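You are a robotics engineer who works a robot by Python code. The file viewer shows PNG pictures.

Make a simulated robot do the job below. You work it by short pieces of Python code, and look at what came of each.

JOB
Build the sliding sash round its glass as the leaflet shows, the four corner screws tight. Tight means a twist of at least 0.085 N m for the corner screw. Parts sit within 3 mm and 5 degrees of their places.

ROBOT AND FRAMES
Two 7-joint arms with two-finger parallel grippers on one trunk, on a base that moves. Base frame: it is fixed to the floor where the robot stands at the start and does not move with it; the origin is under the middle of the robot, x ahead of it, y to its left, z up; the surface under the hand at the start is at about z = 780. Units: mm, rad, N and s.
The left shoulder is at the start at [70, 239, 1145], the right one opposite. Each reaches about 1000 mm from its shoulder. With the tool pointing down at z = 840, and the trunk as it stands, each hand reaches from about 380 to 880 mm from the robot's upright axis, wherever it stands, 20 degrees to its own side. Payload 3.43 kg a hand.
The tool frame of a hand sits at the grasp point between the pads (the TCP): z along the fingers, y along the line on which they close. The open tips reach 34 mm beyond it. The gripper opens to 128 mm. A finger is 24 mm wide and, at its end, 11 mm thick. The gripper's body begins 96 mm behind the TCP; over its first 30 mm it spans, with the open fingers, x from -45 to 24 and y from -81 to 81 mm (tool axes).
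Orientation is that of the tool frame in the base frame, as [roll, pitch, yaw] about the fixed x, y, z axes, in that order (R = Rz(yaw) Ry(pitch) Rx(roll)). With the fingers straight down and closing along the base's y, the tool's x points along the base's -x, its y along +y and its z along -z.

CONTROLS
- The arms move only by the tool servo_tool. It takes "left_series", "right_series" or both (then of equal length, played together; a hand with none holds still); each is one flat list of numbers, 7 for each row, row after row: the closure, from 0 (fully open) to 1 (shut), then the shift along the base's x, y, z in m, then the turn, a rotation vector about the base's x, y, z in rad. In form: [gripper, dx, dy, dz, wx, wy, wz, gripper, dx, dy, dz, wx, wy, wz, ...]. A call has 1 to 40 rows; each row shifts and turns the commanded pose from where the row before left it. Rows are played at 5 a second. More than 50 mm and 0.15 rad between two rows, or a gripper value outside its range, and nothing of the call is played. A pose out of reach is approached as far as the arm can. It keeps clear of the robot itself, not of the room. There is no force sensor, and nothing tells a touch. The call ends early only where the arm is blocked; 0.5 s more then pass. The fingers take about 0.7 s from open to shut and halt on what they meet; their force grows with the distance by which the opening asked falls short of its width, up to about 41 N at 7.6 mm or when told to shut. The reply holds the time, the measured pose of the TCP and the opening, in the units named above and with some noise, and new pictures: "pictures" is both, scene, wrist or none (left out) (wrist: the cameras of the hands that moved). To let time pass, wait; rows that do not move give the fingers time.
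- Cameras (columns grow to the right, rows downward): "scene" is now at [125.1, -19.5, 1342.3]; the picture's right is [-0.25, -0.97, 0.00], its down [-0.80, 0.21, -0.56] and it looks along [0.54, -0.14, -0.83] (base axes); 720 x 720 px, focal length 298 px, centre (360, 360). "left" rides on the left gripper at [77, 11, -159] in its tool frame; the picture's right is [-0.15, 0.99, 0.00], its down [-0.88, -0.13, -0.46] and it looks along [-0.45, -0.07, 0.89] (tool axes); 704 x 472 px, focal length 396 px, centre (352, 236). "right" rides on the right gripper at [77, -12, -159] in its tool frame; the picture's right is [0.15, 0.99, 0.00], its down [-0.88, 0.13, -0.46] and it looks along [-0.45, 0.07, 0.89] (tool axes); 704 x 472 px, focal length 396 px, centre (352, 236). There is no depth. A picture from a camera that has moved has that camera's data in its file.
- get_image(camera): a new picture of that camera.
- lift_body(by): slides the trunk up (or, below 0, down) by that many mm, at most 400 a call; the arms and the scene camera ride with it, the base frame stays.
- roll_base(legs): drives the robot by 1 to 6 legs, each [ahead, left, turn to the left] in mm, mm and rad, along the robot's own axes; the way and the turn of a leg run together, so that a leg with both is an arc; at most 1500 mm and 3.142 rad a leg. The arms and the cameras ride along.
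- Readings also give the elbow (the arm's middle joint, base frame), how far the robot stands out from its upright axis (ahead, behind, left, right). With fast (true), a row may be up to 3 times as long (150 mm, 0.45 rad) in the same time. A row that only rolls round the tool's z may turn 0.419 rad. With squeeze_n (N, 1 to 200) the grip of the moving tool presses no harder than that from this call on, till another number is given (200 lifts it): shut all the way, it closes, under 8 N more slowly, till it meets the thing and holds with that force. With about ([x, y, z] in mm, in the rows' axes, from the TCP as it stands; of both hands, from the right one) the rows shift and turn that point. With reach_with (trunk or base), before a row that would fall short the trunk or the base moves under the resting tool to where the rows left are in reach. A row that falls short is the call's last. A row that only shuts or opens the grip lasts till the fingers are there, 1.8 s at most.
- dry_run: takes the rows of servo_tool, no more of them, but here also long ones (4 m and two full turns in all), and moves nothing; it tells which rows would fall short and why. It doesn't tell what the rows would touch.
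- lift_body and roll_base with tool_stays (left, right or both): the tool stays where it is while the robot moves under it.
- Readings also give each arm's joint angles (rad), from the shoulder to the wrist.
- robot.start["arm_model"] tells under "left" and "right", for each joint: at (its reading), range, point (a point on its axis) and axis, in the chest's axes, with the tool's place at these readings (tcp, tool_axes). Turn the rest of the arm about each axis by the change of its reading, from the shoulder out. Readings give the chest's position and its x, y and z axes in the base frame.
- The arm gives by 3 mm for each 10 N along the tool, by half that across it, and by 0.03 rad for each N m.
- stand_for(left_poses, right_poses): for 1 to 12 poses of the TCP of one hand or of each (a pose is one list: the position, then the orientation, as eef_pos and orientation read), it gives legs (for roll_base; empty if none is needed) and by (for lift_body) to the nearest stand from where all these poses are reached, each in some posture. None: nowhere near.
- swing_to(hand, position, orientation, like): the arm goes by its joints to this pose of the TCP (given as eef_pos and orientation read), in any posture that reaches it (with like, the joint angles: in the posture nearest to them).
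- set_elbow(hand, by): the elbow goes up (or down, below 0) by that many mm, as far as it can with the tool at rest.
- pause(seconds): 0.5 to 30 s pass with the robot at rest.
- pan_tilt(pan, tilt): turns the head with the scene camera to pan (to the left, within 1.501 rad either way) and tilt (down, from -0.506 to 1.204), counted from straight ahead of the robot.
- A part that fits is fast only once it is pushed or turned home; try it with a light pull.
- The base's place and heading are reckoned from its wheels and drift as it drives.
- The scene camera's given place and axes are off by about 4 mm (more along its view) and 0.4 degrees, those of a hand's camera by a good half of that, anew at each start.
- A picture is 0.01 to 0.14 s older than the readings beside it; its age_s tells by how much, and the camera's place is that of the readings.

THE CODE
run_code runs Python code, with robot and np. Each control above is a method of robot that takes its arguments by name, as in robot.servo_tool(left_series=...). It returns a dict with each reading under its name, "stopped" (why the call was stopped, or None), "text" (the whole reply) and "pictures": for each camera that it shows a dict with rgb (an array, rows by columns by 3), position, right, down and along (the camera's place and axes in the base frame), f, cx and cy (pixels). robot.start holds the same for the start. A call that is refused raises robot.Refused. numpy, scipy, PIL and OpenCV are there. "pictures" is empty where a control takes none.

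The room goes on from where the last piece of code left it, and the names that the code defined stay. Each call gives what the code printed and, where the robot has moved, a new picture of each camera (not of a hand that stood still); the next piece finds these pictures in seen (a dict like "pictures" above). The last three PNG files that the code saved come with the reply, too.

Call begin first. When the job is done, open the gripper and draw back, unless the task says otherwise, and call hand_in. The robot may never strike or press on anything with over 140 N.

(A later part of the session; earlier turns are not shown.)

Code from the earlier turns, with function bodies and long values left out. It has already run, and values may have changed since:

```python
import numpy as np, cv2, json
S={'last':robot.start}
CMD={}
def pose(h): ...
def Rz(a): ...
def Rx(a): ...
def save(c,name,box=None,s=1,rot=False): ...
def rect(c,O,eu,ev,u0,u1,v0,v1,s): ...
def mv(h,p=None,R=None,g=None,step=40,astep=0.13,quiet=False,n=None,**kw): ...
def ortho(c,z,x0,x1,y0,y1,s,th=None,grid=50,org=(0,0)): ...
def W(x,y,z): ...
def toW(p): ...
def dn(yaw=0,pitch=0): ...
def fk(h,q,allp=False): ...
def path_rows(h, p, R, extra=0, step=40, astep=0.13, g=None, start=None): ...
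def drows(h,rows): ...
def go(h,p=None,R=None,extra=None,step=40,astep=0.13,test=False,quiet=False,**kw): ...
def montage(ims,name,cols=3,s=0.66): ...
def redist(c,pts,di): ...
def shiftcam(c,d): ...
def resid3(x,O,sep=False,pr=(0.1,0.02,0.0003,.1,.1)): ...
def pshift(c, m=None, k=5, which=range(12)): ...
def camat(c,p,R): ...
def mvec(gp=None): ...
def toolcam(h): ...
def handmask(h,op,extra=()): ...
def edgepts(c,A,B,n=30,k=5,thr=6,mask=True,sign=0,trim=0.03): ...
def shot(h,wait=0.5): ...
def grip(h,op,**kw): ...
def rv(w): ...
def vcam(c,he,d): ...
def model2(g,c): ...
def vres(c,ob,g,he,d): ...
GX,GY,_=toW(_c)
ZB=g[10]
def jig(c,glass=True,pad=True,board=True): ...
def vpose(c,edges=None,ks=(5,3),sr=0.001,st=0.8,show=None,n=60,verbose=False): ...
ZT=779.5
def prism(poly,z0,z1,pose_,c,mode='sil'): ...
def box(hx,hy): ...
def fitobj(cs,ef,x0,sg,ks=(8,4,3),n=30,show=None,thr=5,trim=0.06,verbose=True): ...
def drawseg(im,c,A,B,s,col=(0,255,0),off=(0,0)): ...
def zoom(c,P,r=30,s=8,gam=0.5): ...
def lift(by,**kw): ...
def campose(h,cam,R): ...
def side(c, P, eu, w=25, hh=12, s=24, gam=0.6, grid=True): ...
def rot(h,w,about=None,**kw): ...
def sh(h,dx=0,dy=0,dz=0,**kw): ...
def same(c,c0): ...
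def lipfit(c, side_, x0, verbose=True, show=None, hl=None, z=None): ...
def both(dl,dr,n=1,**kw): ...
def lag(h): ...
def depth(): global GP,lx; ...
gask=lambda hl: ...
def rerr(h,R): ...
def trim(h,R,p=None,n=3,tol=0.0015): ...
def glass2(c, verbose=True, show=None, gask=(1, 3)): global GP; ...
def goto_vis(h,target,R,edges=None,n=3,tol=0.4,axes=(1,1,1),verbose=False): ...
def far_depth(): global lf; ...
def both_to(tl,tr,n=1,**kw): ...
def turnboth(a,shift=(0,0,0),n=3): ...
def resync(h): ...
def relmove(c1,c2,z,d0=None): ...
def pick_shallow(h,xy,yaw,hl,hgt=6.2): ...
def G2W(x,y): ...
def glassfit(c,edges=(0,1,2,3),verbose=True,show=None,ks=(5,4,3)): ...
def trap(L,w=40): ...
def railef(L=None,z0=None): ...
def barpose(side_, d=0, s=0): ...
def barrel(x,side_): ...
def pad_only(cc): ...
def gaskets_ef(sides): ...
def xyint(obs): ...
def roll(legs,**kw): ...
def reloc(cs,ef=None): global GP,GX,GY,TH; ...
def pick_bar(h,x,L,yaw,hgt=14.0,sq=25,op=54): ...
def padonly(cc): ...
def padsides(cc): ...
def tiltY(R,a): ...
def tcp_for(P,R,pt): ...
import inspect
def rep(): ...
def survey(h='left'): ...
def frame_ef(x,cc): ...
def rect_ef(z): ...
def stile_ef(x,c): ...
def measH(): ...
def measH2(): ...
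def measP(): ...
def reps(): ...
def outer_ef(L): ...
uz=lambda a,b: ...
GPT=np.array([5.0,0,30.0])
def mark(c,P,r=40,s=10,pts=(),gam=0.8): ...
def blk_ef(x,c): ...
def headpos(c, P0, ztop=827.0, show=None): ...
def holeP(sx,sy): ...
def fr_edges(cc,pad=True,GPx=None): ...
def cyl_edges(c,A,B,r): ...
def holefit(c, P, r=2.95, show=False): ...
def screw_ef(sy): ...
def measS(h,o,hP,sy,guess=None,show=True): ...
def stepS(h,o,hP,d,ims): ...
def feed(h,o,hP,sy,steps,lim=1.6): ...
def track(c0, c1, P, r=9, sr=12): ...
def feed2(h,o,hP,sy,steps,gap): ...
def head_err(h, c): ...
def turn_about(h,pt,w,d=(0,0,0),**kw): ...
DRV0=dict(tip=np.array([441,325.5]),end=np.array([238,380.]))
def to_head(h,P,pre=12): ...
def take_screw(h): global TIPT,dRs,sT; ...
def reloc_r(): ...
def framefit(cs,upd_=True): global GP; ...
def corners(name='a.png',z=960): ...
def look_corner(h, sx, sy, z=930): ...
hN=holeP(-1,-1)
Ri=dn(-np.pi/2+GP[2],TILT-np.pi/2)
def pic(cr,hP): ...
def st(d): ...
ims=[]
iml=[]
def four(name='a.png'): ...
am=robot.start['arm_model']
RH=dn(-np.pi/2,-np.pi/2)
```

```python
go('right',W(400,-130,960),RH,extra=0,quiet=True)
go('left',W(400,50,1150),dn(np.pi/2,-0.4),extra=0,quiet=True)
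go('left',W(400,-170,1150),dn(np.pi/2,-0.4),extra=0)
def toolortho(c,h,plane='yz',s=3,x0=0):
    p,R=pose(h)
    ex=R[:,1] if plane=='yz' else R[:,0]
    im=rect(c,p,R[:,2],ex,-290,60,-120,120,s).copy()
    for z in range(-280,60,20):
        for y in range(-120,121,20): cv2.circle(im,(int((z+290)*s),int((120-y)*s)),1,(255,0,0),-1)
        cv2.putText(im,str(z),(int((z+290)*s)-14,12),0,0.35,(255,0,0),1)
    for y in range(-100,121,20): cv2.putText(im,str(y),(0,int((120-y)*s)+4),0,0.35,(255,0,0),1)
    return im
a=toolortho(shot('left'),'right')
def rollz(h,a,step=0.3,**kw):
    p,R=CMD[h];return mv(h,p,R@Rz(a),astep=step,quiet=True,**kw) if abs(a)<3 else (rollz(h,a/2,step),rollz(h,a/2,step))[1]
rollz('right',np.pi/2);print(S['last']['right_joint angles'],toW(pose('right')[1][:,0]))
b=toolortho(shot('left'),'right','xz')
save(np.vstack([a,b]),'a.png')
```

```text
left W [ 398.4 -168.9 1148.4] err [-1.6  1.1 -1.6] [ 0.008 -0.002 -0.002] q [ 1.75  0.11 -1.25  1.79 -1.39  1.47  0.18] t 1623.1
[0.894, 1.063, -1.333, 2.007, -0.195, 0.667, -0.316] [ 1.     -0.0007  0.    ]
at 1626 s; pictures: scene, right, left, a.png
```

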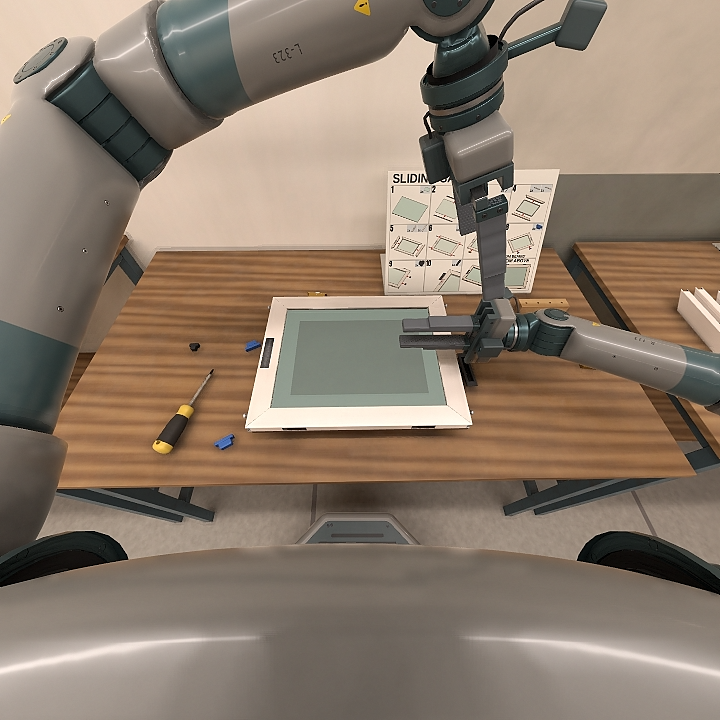

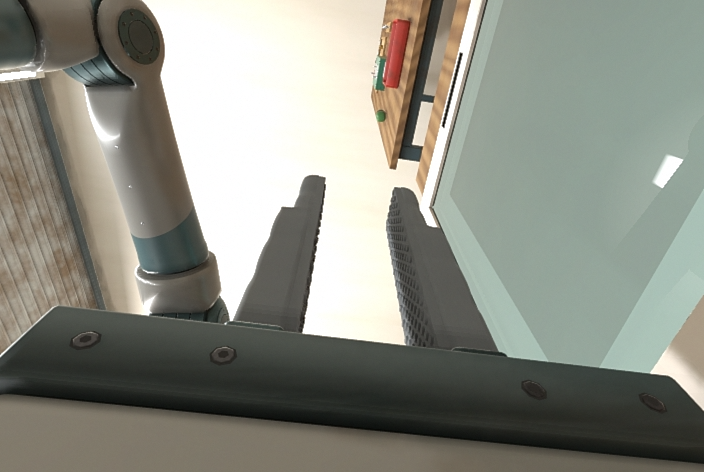

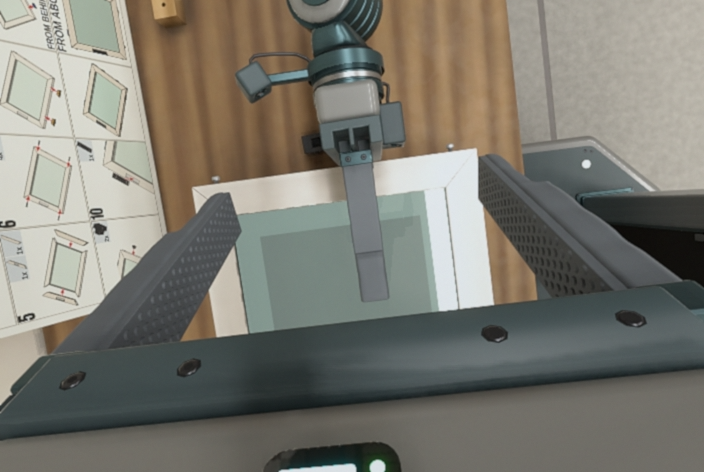

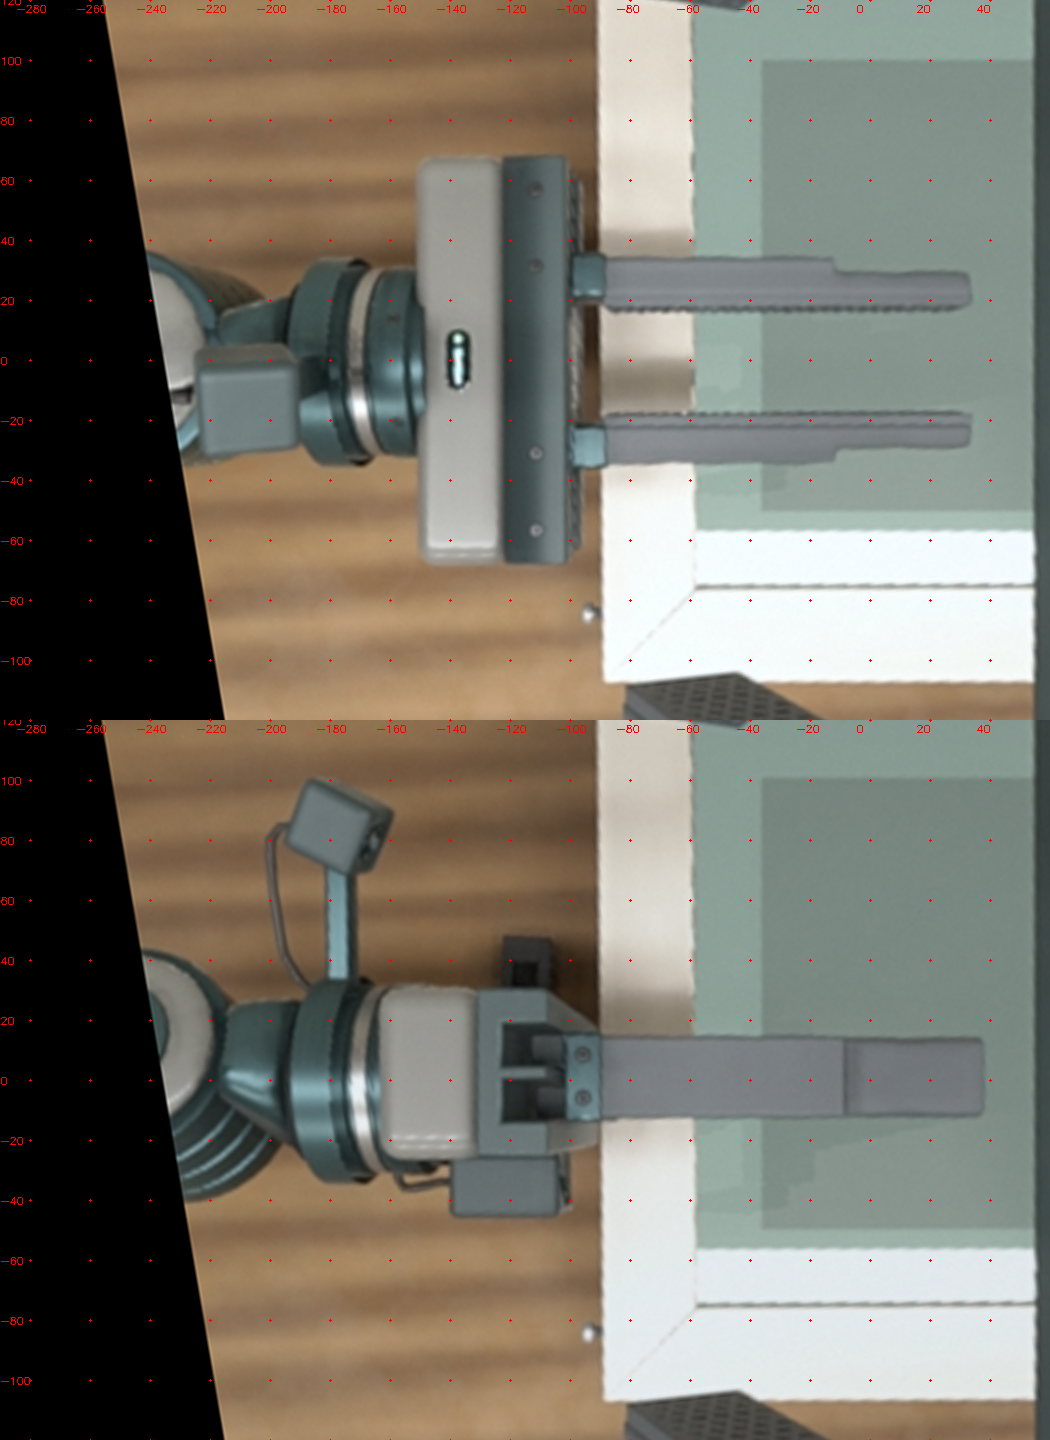

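```python
rollz('right',-np.pi/2)
go('left',W(400,100,1100),dn(np.pi/2,-0.1),extra=0,quiet=True)
go('right',W(400,-230,980),RH,extra=0,quiet=True)
DC=[]
for (x_,y_,z_,yw,pt) in [(350,340,900,np.pi/2,0),(380,300,890,np.pi/2,0.2),(400,345,880,-0.26,0)]:
    go('left',W(x_,y_,z_+40),dn(yw,pt),extra=0,quiet=True);go('left',W(x_,y_,z_),dn(yw,pt),extra=0,quiet=True);DC.append(shot('left'))
def drv_axis(x):
    return W(*x[:3]),W(np.cos(x[3])*np.cos(x[4]),np.sin(x[3])*np.cos(x[4]),np.sin(x[4]))
def drv_ef(x,c):
    # x: collar front centre (W), yaw, pitch of direction to tip, shaft radius, handle radius
    C,d=drv_axis(x)
    E=cyl_edges(c,C+d*6,C+d*82,x[5])+cyl_edges(c,C-d*85,C-d*55,x[6])
    return E
xd=fitobj(DC,drv_ef,[344,351,795,-0.262,-0.02,2.9,16.8],[0.01,4,3,.03,.03,.5,1],ks=(6,4,3))
C,d=drv_axis(xd)
save(np.vstack([np.hstack([mark(c,C+d*k,r=40,s=6,pts=[(C+d*j,(0,255,0)) for j in range(-120,111,10)]) for k in (-90,0,90)]) for c in DC[:2]]),'a.png')
```

```text
fit [344.     352.4921 791.04    -0.247   -0.0079   2.4095  16.9846] +- [0.01  0.114 0.37  0.003 0.008 0.047 0.096] res 0.36 [(0, 0, 19), (0, 1, 30), (0, 2, 24), (0, 3, 19), (1, 0, 20), (1, 1, 30), (2, 0, 30), (2, 1, 30)]
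at 1642 s; pictures: scene, right, left, a.png
```

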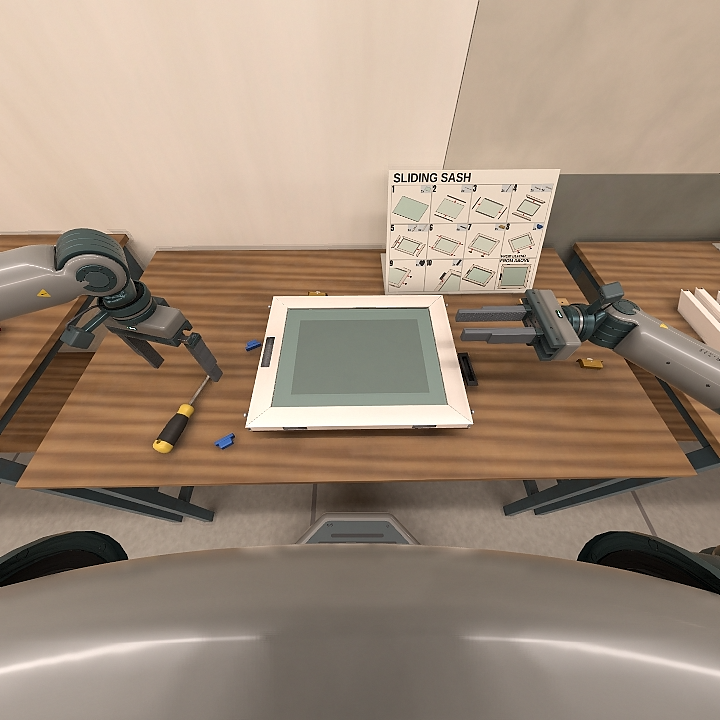

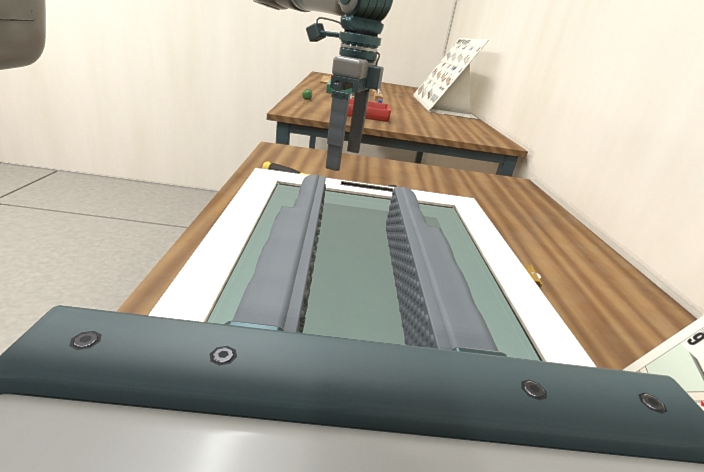

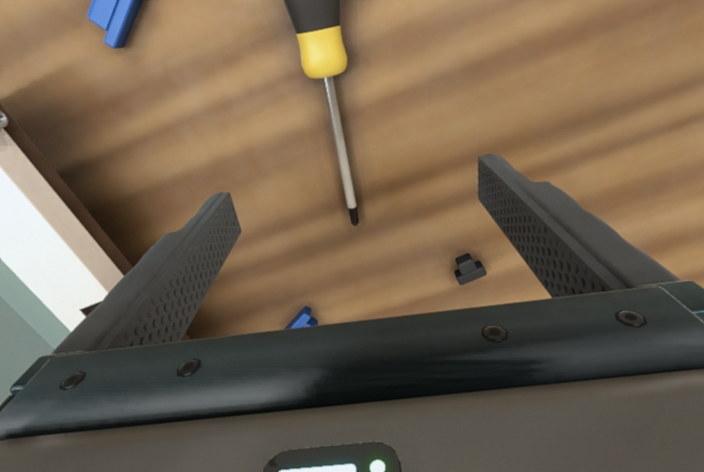

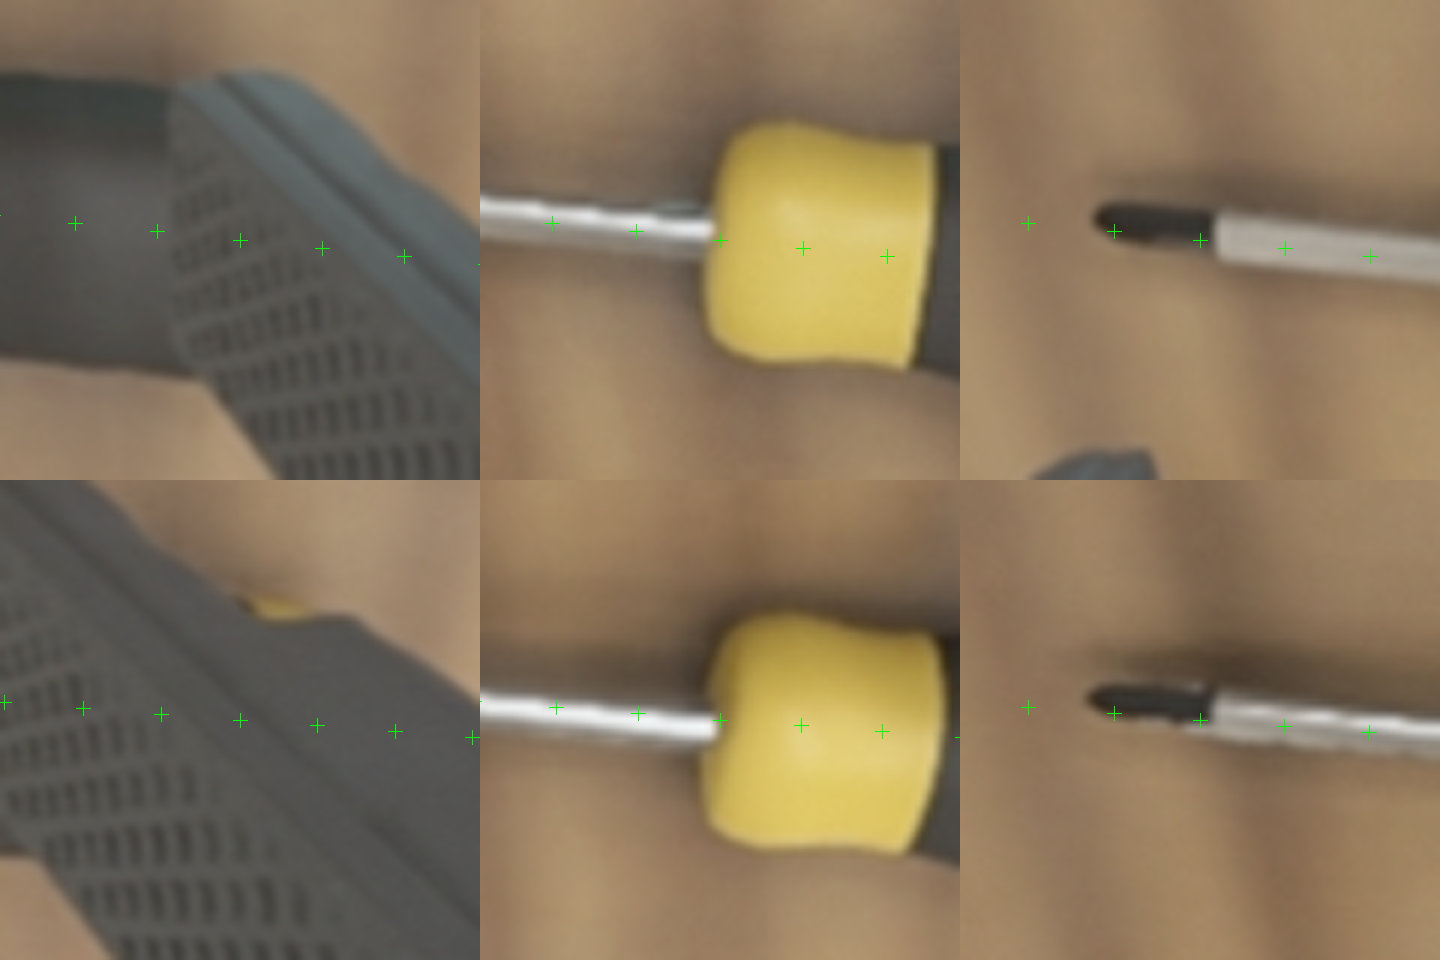

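```python
xd=fitobj(DC[2:],drv_ef,[344,351,795.7,-0.255,0,2.7,16.8],[0.01,4,.01,.03,.0001,.5,1],ks=(6,4,3))
C,d=drv_axis(xd);DRV0['C']=toW(C);DRV0['yaw']=xd[3];DRV0['rel']=toW(C)[:2]-[GX,GY]
def pick_drv(h,xd,back=17):
    C,d=drv_axis(xd);Pg=toW(C-d*back);R=dn(xd[3]);grip(h,56,squeeze_n=200)
    go(h,W(Pg[0],Pg[1],ZT+34.7+60),R,extra=0,quiet=True)
    e=toW(pose(h)[0]-CMD[h][0]);go(h,W(Pg[0]-e[0],Pg[1]-e[1],ZT+34.7+25),R,extra=0,quiet=True,step=12)
    go(h,W(Pg[0]-e[0],Pg[1]-e[1],ZT+34.7+3.5-e[2]*0.5),R,extra=0,step=8);print('want',Pg)
    return shot(h),R
c,Rdk=pick_drv('left',xd)
save(mark(c,C-d*50,r=110,s=4,pts=[(C+d*j,(0,255,0)) for j in range(-110,111,10)]),'a.png')
```

```text
fit [344.     352.8435 795.7     -0.2438   0.       2.6041  16.8   ] +- [0.01  0.147 0.01  0.003 0.    0.059 1.   ] res 0.2 [(0, 0, 30), (0, 1, 30)]
left W [327.  357.3 816.6] err [ 0.3  0.2 -0.4] [-0.003  0.003 -0.002] q [ 1.22  1.3  -1.59  2.35 -1.89  1.39 -2.29] t 1645.5
want [327.5029 356.9477 795.7   ]
at 1646 s; pictures: scene, left, a.png
```

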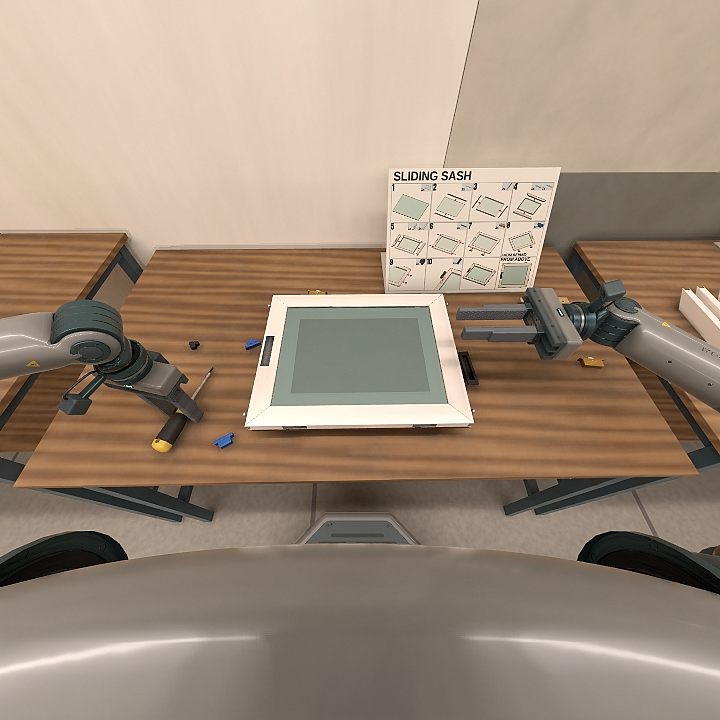

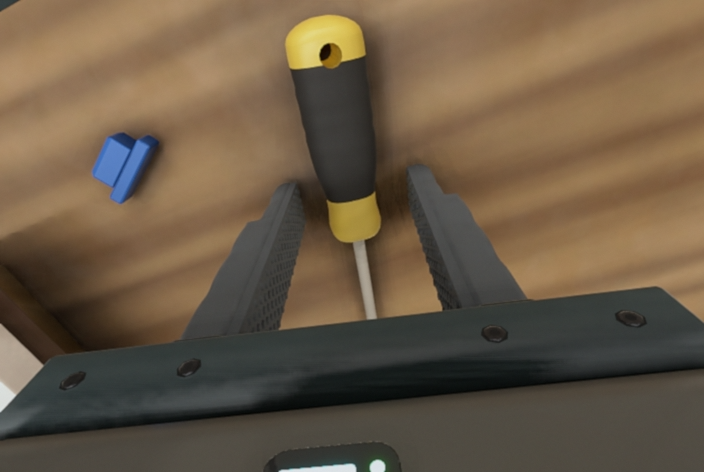

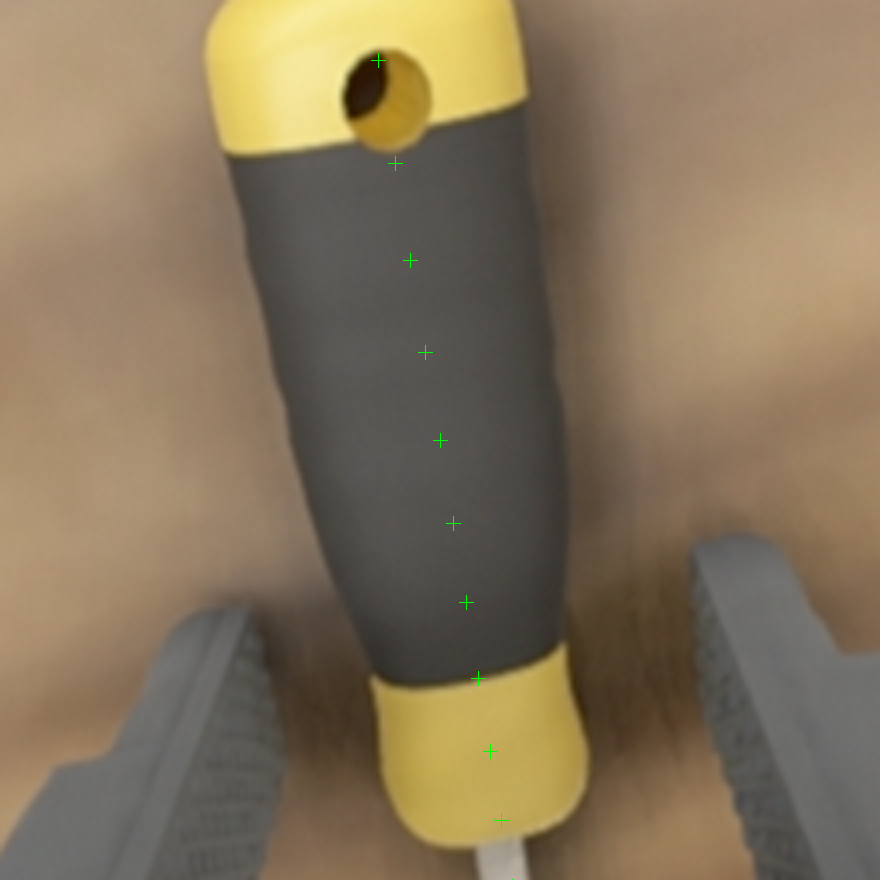

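```python
c0=c;print(grip('left',0,squeeze_n=35))
c1=shot('left');pL,RL=pose('left')
sh('left',dz=15,step=5,quiet=True);c2=shot('left')
# driver in the left tool frame
dL=RL.T@d;CL=RL.T@(C-pL);print(dL,CL)
sh('left',dz=120,step=25,quiet=True);c3=shot('left')
montage([cc['rgb'][0:330,230:470] for cc in (c0,c1,c2,c3)],'a.png',cols=4,s=1.5);print(c3['open'])
```

```text
26.9
[-1.      0.0024 -0.005 ] [-16.8547  -0.3533  20.7183]
26.9
at 1651 s; pictures: scene, left, a.png
```

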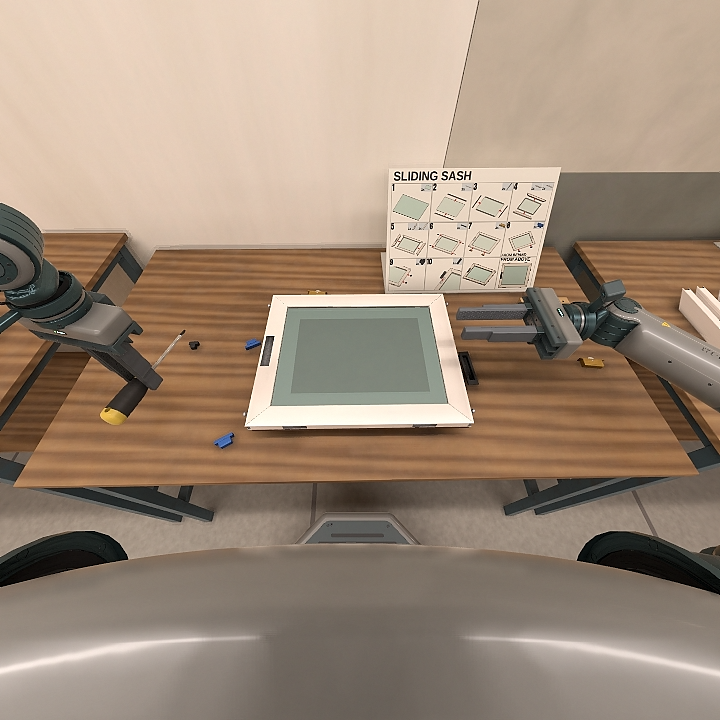

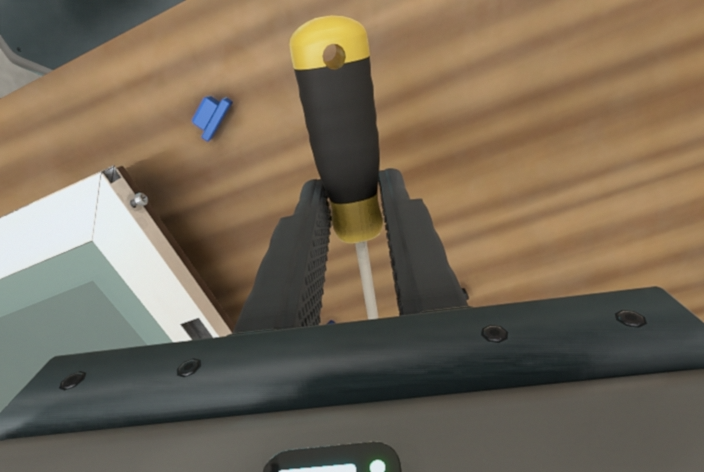

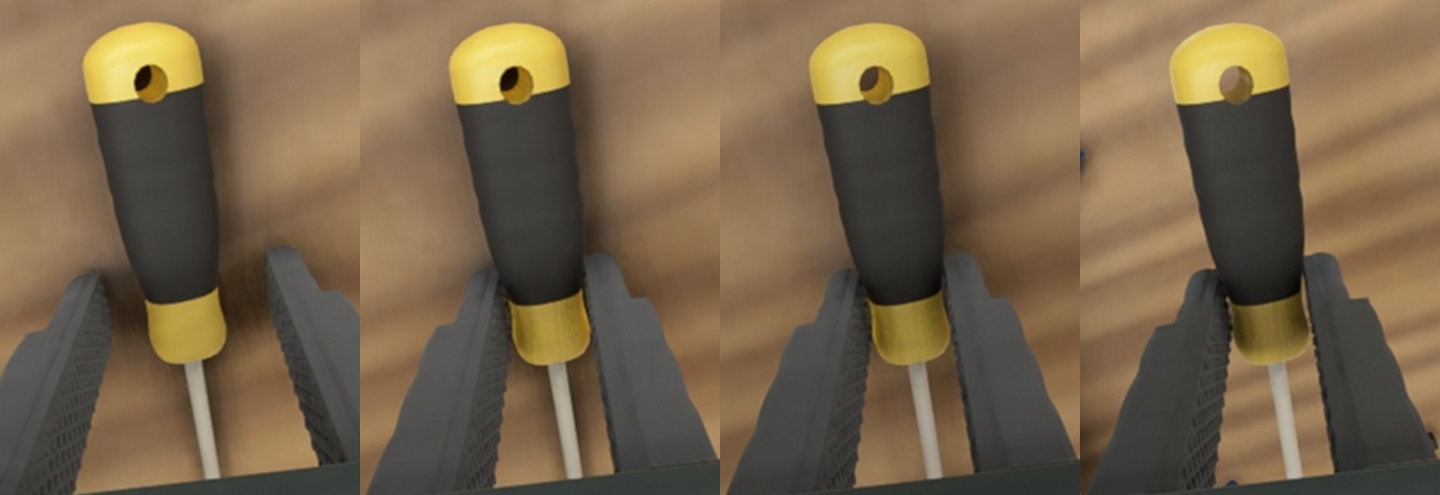

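```python
go('left',W(380,150,1000),dn(0),extra=0,quiet=True)
grip('right',100)
go('left',W(400,-120,1010),dn(0),extra=0)
cr=shot('right');cl=shot('left',0)
pL,RL=cl['tcp'];C=pL+RL@CL;d=RL@dL
x0=[*toW(C),np.arctan2(toW(d)[1],toW(d)[0]),toW(d)[2],2.7,16.8]
for cc in (cl,cr): cc['mask']=np.ones((472,704),np.uint8)
x=fitobj([cl,cr],drv_ef,x0,[0.01,3,3,.03,.03,.5,1],ks=(6,4,3),n=50);print(np.array(x0))
C2,d2=drv_axis(x)
save(np.hstack([mark(cr,C2+d2*k,r=45,s=6,pts=[(C2+d2*j,(0,255,0)) for j in range(-120,111,10)]) for k in (-75,10,85)]),'a.png')
```

```text
left W [ 399.9 -119.9 1010.4] err [-0.1  0.1  0.4] [-0.004  0.001 -0.   ] q [ 1.62  0.05 -1.45  1.8  -1.49  1.68 -1.36] t 1656.1
fit [ 416.6372 -120.2458  990.3969    0.0037    0.009     3.0412   15.8792] +- [0.01  0.036 0.053 0.001 0.001 0.044 0.031] res 0.37 [(0, 0, 34), (0, 1, 34), (0, 2, 50), (0, 3, 50), (1, 0, 50), (1, 1, 33), (1, 2, 50), (1, 3, 50)]
[ 416.6372 -120.9098  989.5499    0.0022    0.003     2.7      16.8   ]
at 1657 s; pictures: scene, right, left, a.png
```

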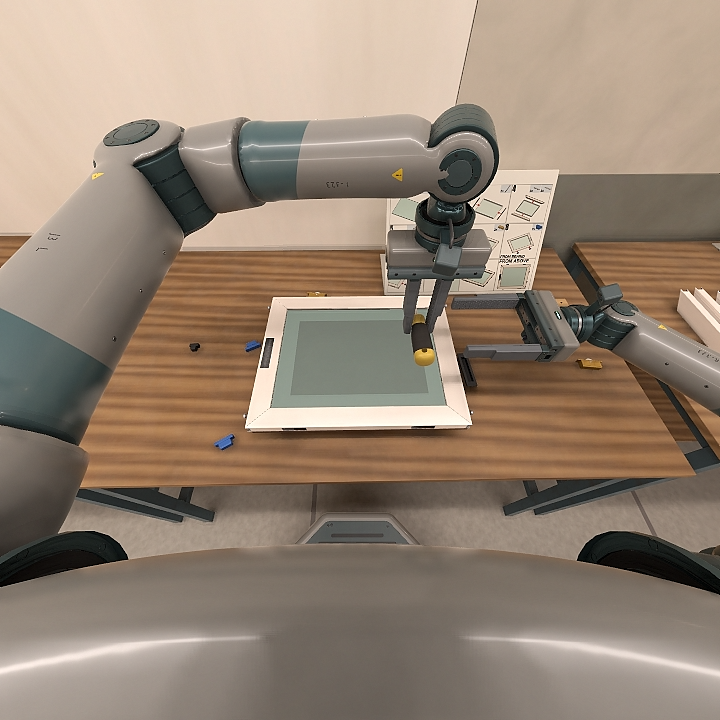

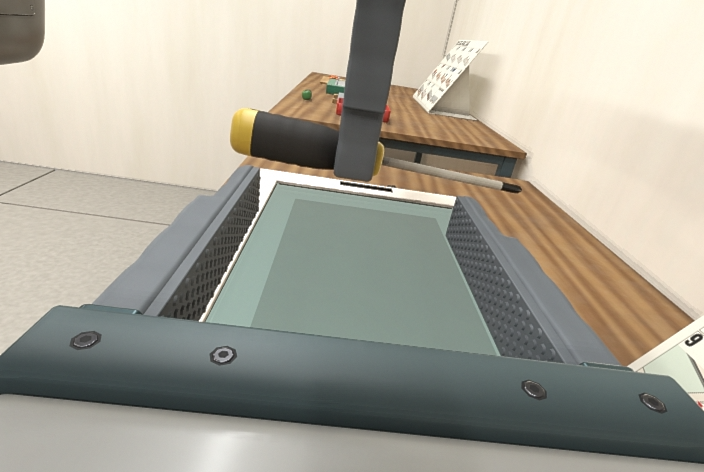

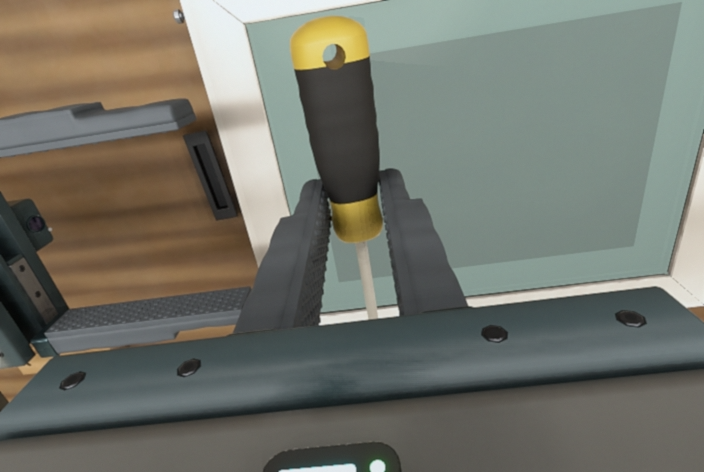

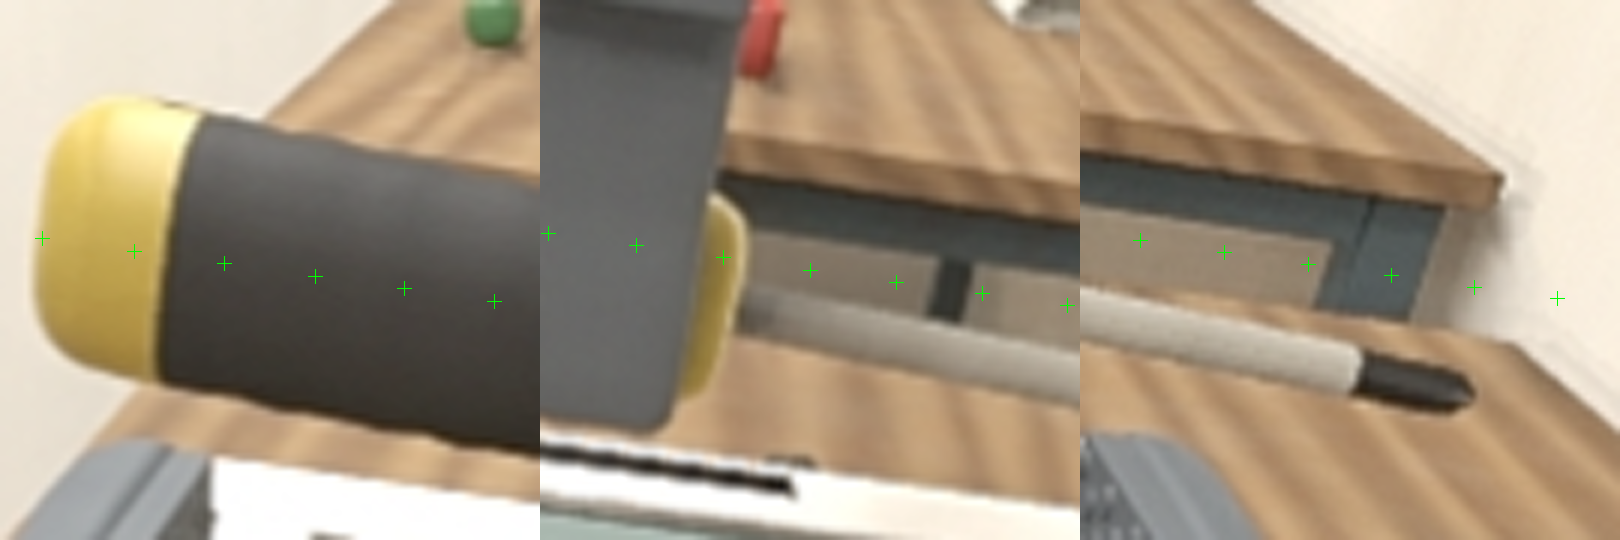

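```python
x0[2]-=4;x0[4]=-0.058
x=fitobj([cl,cr],drv_ef,x0,[0.01,3,3,.03,.03,.5,1],ks=(5,3,2),n=50)
C2,d2=drv_axis(x)
save(np.hstack([mark(cr,C2+d2*k,r=45,s=6,pts=[(C2+d2*j,(0,255,0)) for j in range(-120,111,10)]) for k in (-75,10,85)]),'a.png')
CL=RL.T@(C2-pL);dL=RL.T@d2;print(CL,dL)
```

```text
fit [ 416.6372 -120.5774  985.2836   -0.0013   -0.0668    3.1046   15.8404] +- [0.01  0.033 0.046 0.001 0.001 0.035 0.032] res 0.26 [(0, 0, 39), (0, 1, 40), (0, 2, 50), (0, 3, 50), (1, 0, 50), (1, 1, 45), (1, 2, 50), (1, 3, 50)]
[-16.8631  -0.0013  24.983 ] [-0.9979 -0.0007  0.0648]
at 1657 s; pictures: a.png
```

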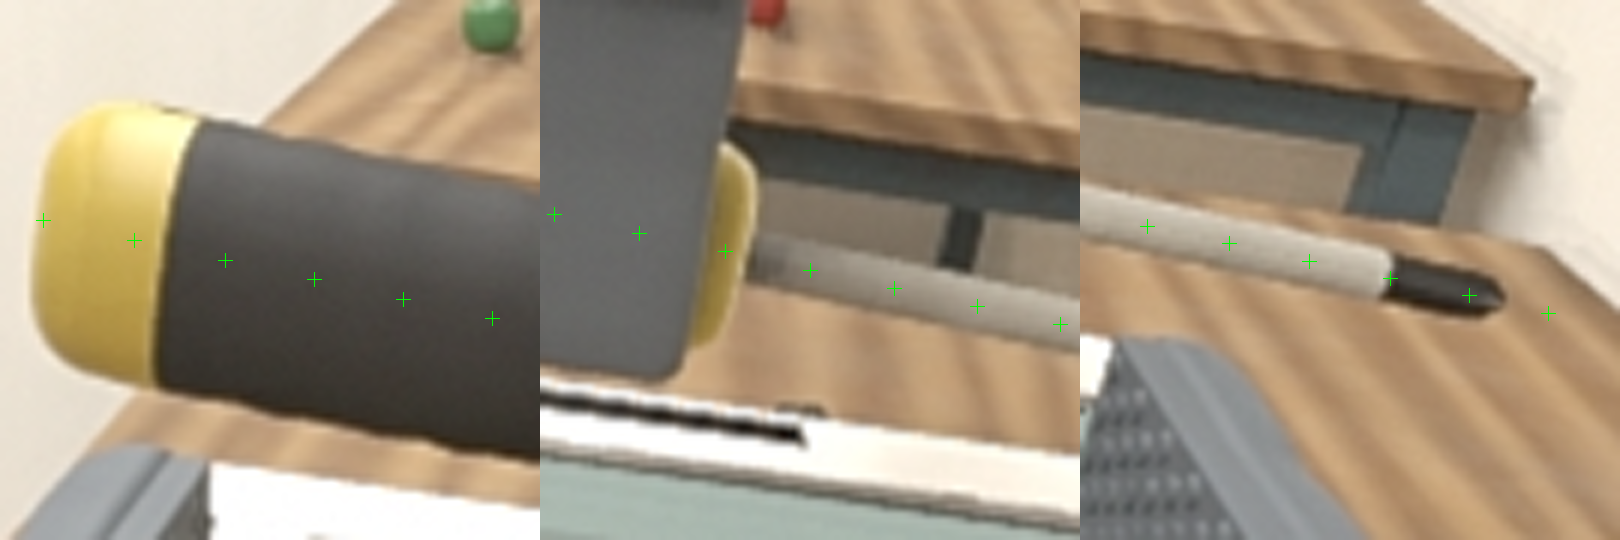

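```python
CL[2]=24.6
def align_R(dT,dW,R0):
    # turn R0 the least so that tool vector dT points along dW
    a=R0@dT;a/=np.linalg.norm(a);v=np.cross(a,dW);s=np.linalg.norm(v);return rv(v/s*np.arctan2(s,a@dW))@R0
RLh=align_R(dL,W(0,1,0),dn(np.pi/2));Cw=np.array([400,20,975.])
go('left',W(400,30,1020),dn(0),extra=0,quiet=True)
go('left',tcp_for(Cw,RLh,CL),RLh,extra=0)
grip('right',56)
go('right',W(*(Cw+[0,-73-80,0])),RH,extra=0)
def drv_in(h,o,CO,dO):
    # driver (held by o) in h's tool frame, by readings
    po,Ro=pose(o);ph,Rh=pose(h);return Rh.T@(po+Ro@CO-ph),Rh.T@Ro@dO
Cr,dr=drv_in('right','left',CL,dL);print(Cr,dr)
p,R=CMD['right'];e=R@np.r_[Cr[:2]-dr[:2]*80,0]
mv('right',p+e*0.8+W(0,40,0),step=15,quiet=True);print(drv_in('right','left',CL,dL))
sh('right',dy=40,step=10,quiet=True);print(drv_in('right','left',CL,dL))
cr=shot('right');cl=shot('left',0)
```

```text
left W [400.2   2.6 996.3] err [ 0.2  1.  -2.2] [ 0.002 -0.002 -0.001] q [ 1.68  0.3  -1.52  2.02 -1.43  1.67  0.18] t 1661.7
right W [ 402.3 -128.8  976.5] err [2.3 4.2 1.5] [ 0.003 -0.001 -0.001] q [ 0.61  1.   -0.88  2.04 -0.54  0.74 -1.5 ] t 1663.6
[ -3.9357  -2.1605 150.1461] [-0.0006  0.0018  1.    ]
(array([  1.5954,   0.7042, 111.5364]), array([0.0014, 0.0008, 1.    ]))
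(array([ 1.9594,  0.3644, 71.1826]), array([0.0004, 0.0028, 1.    ]))
at 1667 s; pictures: scene, right, left
```

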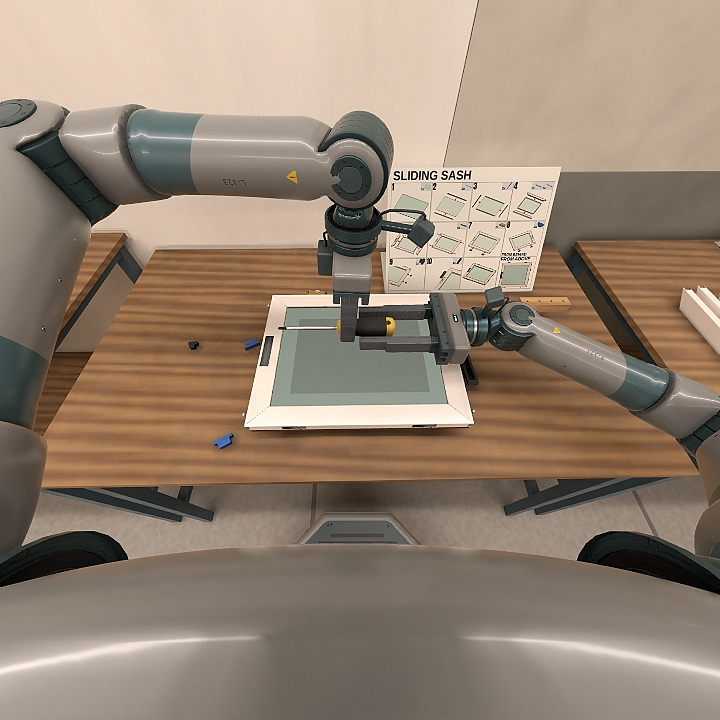

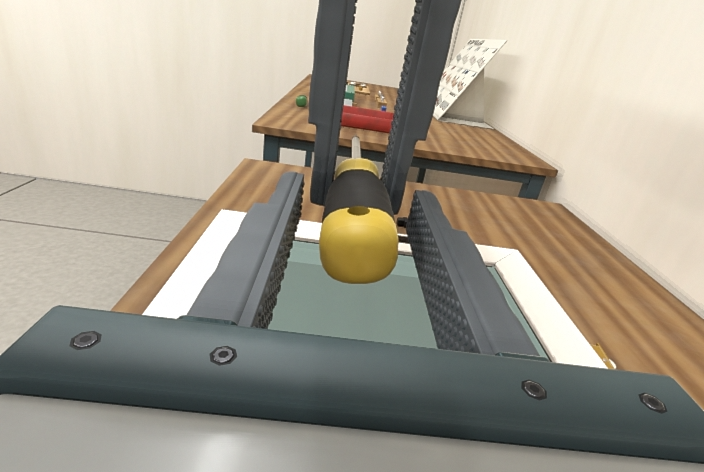

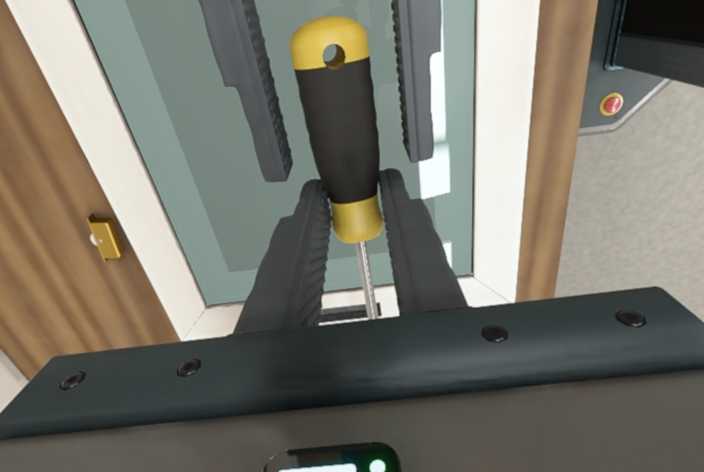

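```python
def tcam(c):
    t=dict(c);t.update(toolcam(c['hand']));t['mask']=np.ones((472,704),np.uint8);return t
def drv_tool(c,zc,x0=0.,sx=0.,y0=0.,sy=0.,show=None,shaft=(55,88),hand=True):
    t=tcam(c)
    def ef(x,cc):
        C=np.array([x0,x[0],zc]);d=np.array([sx,x[1],1.]);d/=np.linalg.norm(d)
        return cyl_edges(cc,C+d*shaft[0],C+d*shaft[1],x[2])+(cyl_edges(cc,C-d*88,C-d*55,x[3]) if hand else [])
    x=fitobj([t],ef,[y0,sy,3.05,15.85],[3,.03,.2,.5],ks=(5,3,2),n=40,verbose=False)
    C=np.array([x0,x[0],zc]);d=np.array([sx,x[1],1.])
    print('y at handle %.2f, at tip %.2f, slope %.4f'%(x[0]-70*x[1],x[0]+104.5*x[1],x[1]),x[2:].round(2))
    if show is not None: show.append(mark(t,C-d*30,r=80,s=4,pts=[(C+d*j,(0,255,0)) for j in (-100,-70,0,60,90,104.5)]))
    return x
ims=[]
x=drv_tool(cr,72,x0=1.5,show=ims)
rollz('right',np.pi/2,step=0.2)
print(drv_in('right','left',CL,dL))
cr2=shot('right');x2=drv_tool(cr2,72,x0=0.4,y0=-1.5,show=ims,shaft=(70,88))
save(np.hstack(ims),'a.png')
```

```text
y at handle 0.18, at tip 0.15, slope -0.0001 [ 3.2  16.78]
(array([ 0.2119, -1.3132, 71.4544]), array([0.003 , 0.0016, 1.    ]))
y at handle -1.81, at tip -0.12, slope 0.0097 [ 3.05 15.5 ]
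at 1669 s; pictures: scene, right, a.png
```

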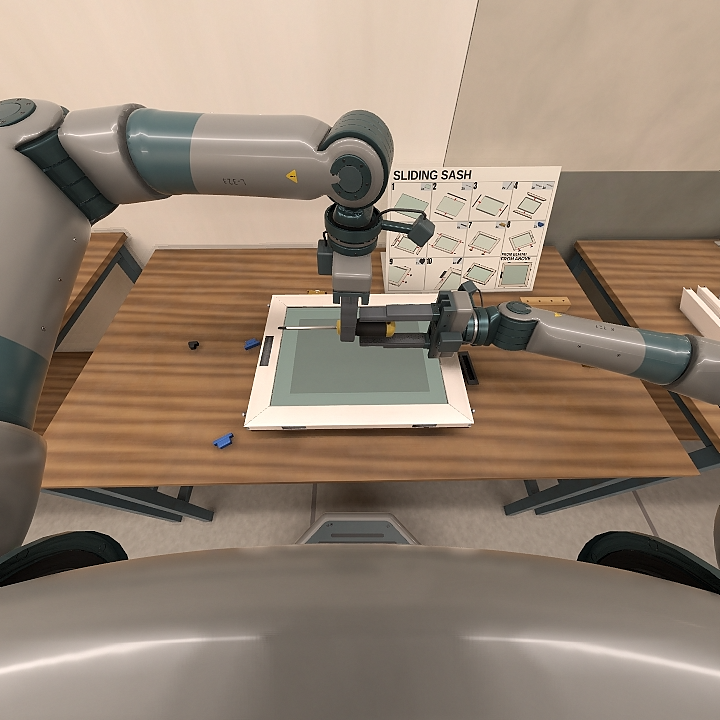

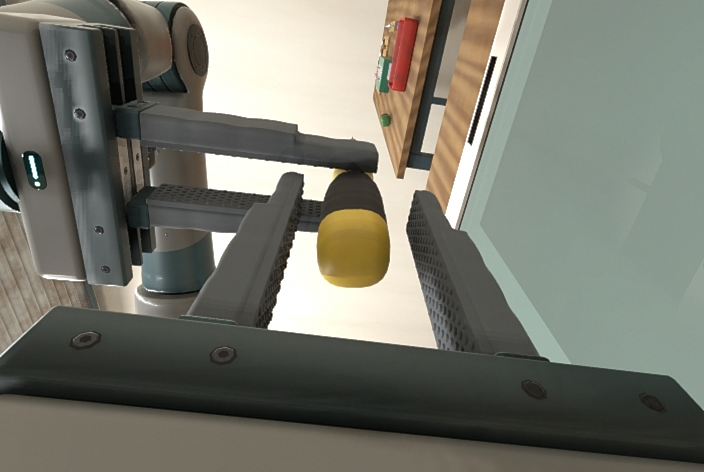

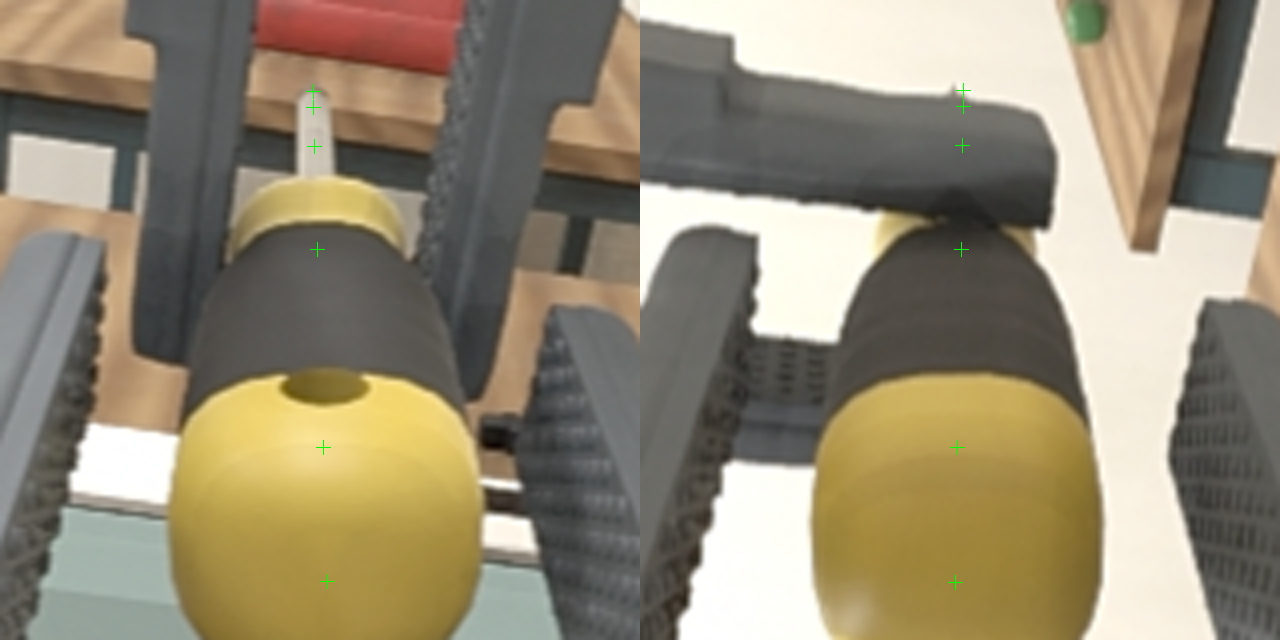

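```python
sh('right',dz=1.7,quiet=True)
ims=[];cr2=shot('right');x2=drv_tool(cr2,72,x0=0.2,y0=0,show=ims,shaft=(100,101))
if abs(x2[0]-70*x2[1])>0.5:
    sh('right',dz=-(x2[0]-70*x2[1]),quiet=True);ims=[];cr2=shot('right');x2=drv_tool(cr2,72,x0=0.2,y0=0,show=ims,shaft=(100,101))
print(grip('right',0,squeeze_n=200));print(lag('left'),lag('right'))
grip('left',60,squeeze_n=200)
sh('left',dz=60,step=15,quiet=True)
cr3=shot('right');x3=drv_tool(cr3,72,x0=0.2,y0=0,show=ims,shaft=(25,88));print(cr3['open'])
save(np.hstack(ims),'a.png')
```

```text
y at handle -0.53, at tip -2.34, slope -0.0104 [ 2.96 15.78]
y at handle 0.68, at tip -1.46, slope -0.0122 [ 3.17 15.76]
28.3
[-0.6  1.  -1.1] [ 0.9  4.1 -0.6]
y at handle 0.18, at tip 0.19, slope 0.0000 [ 2.91 15.74]
28.3
at 1675 s; pictures: scene, right, left, a.png
```

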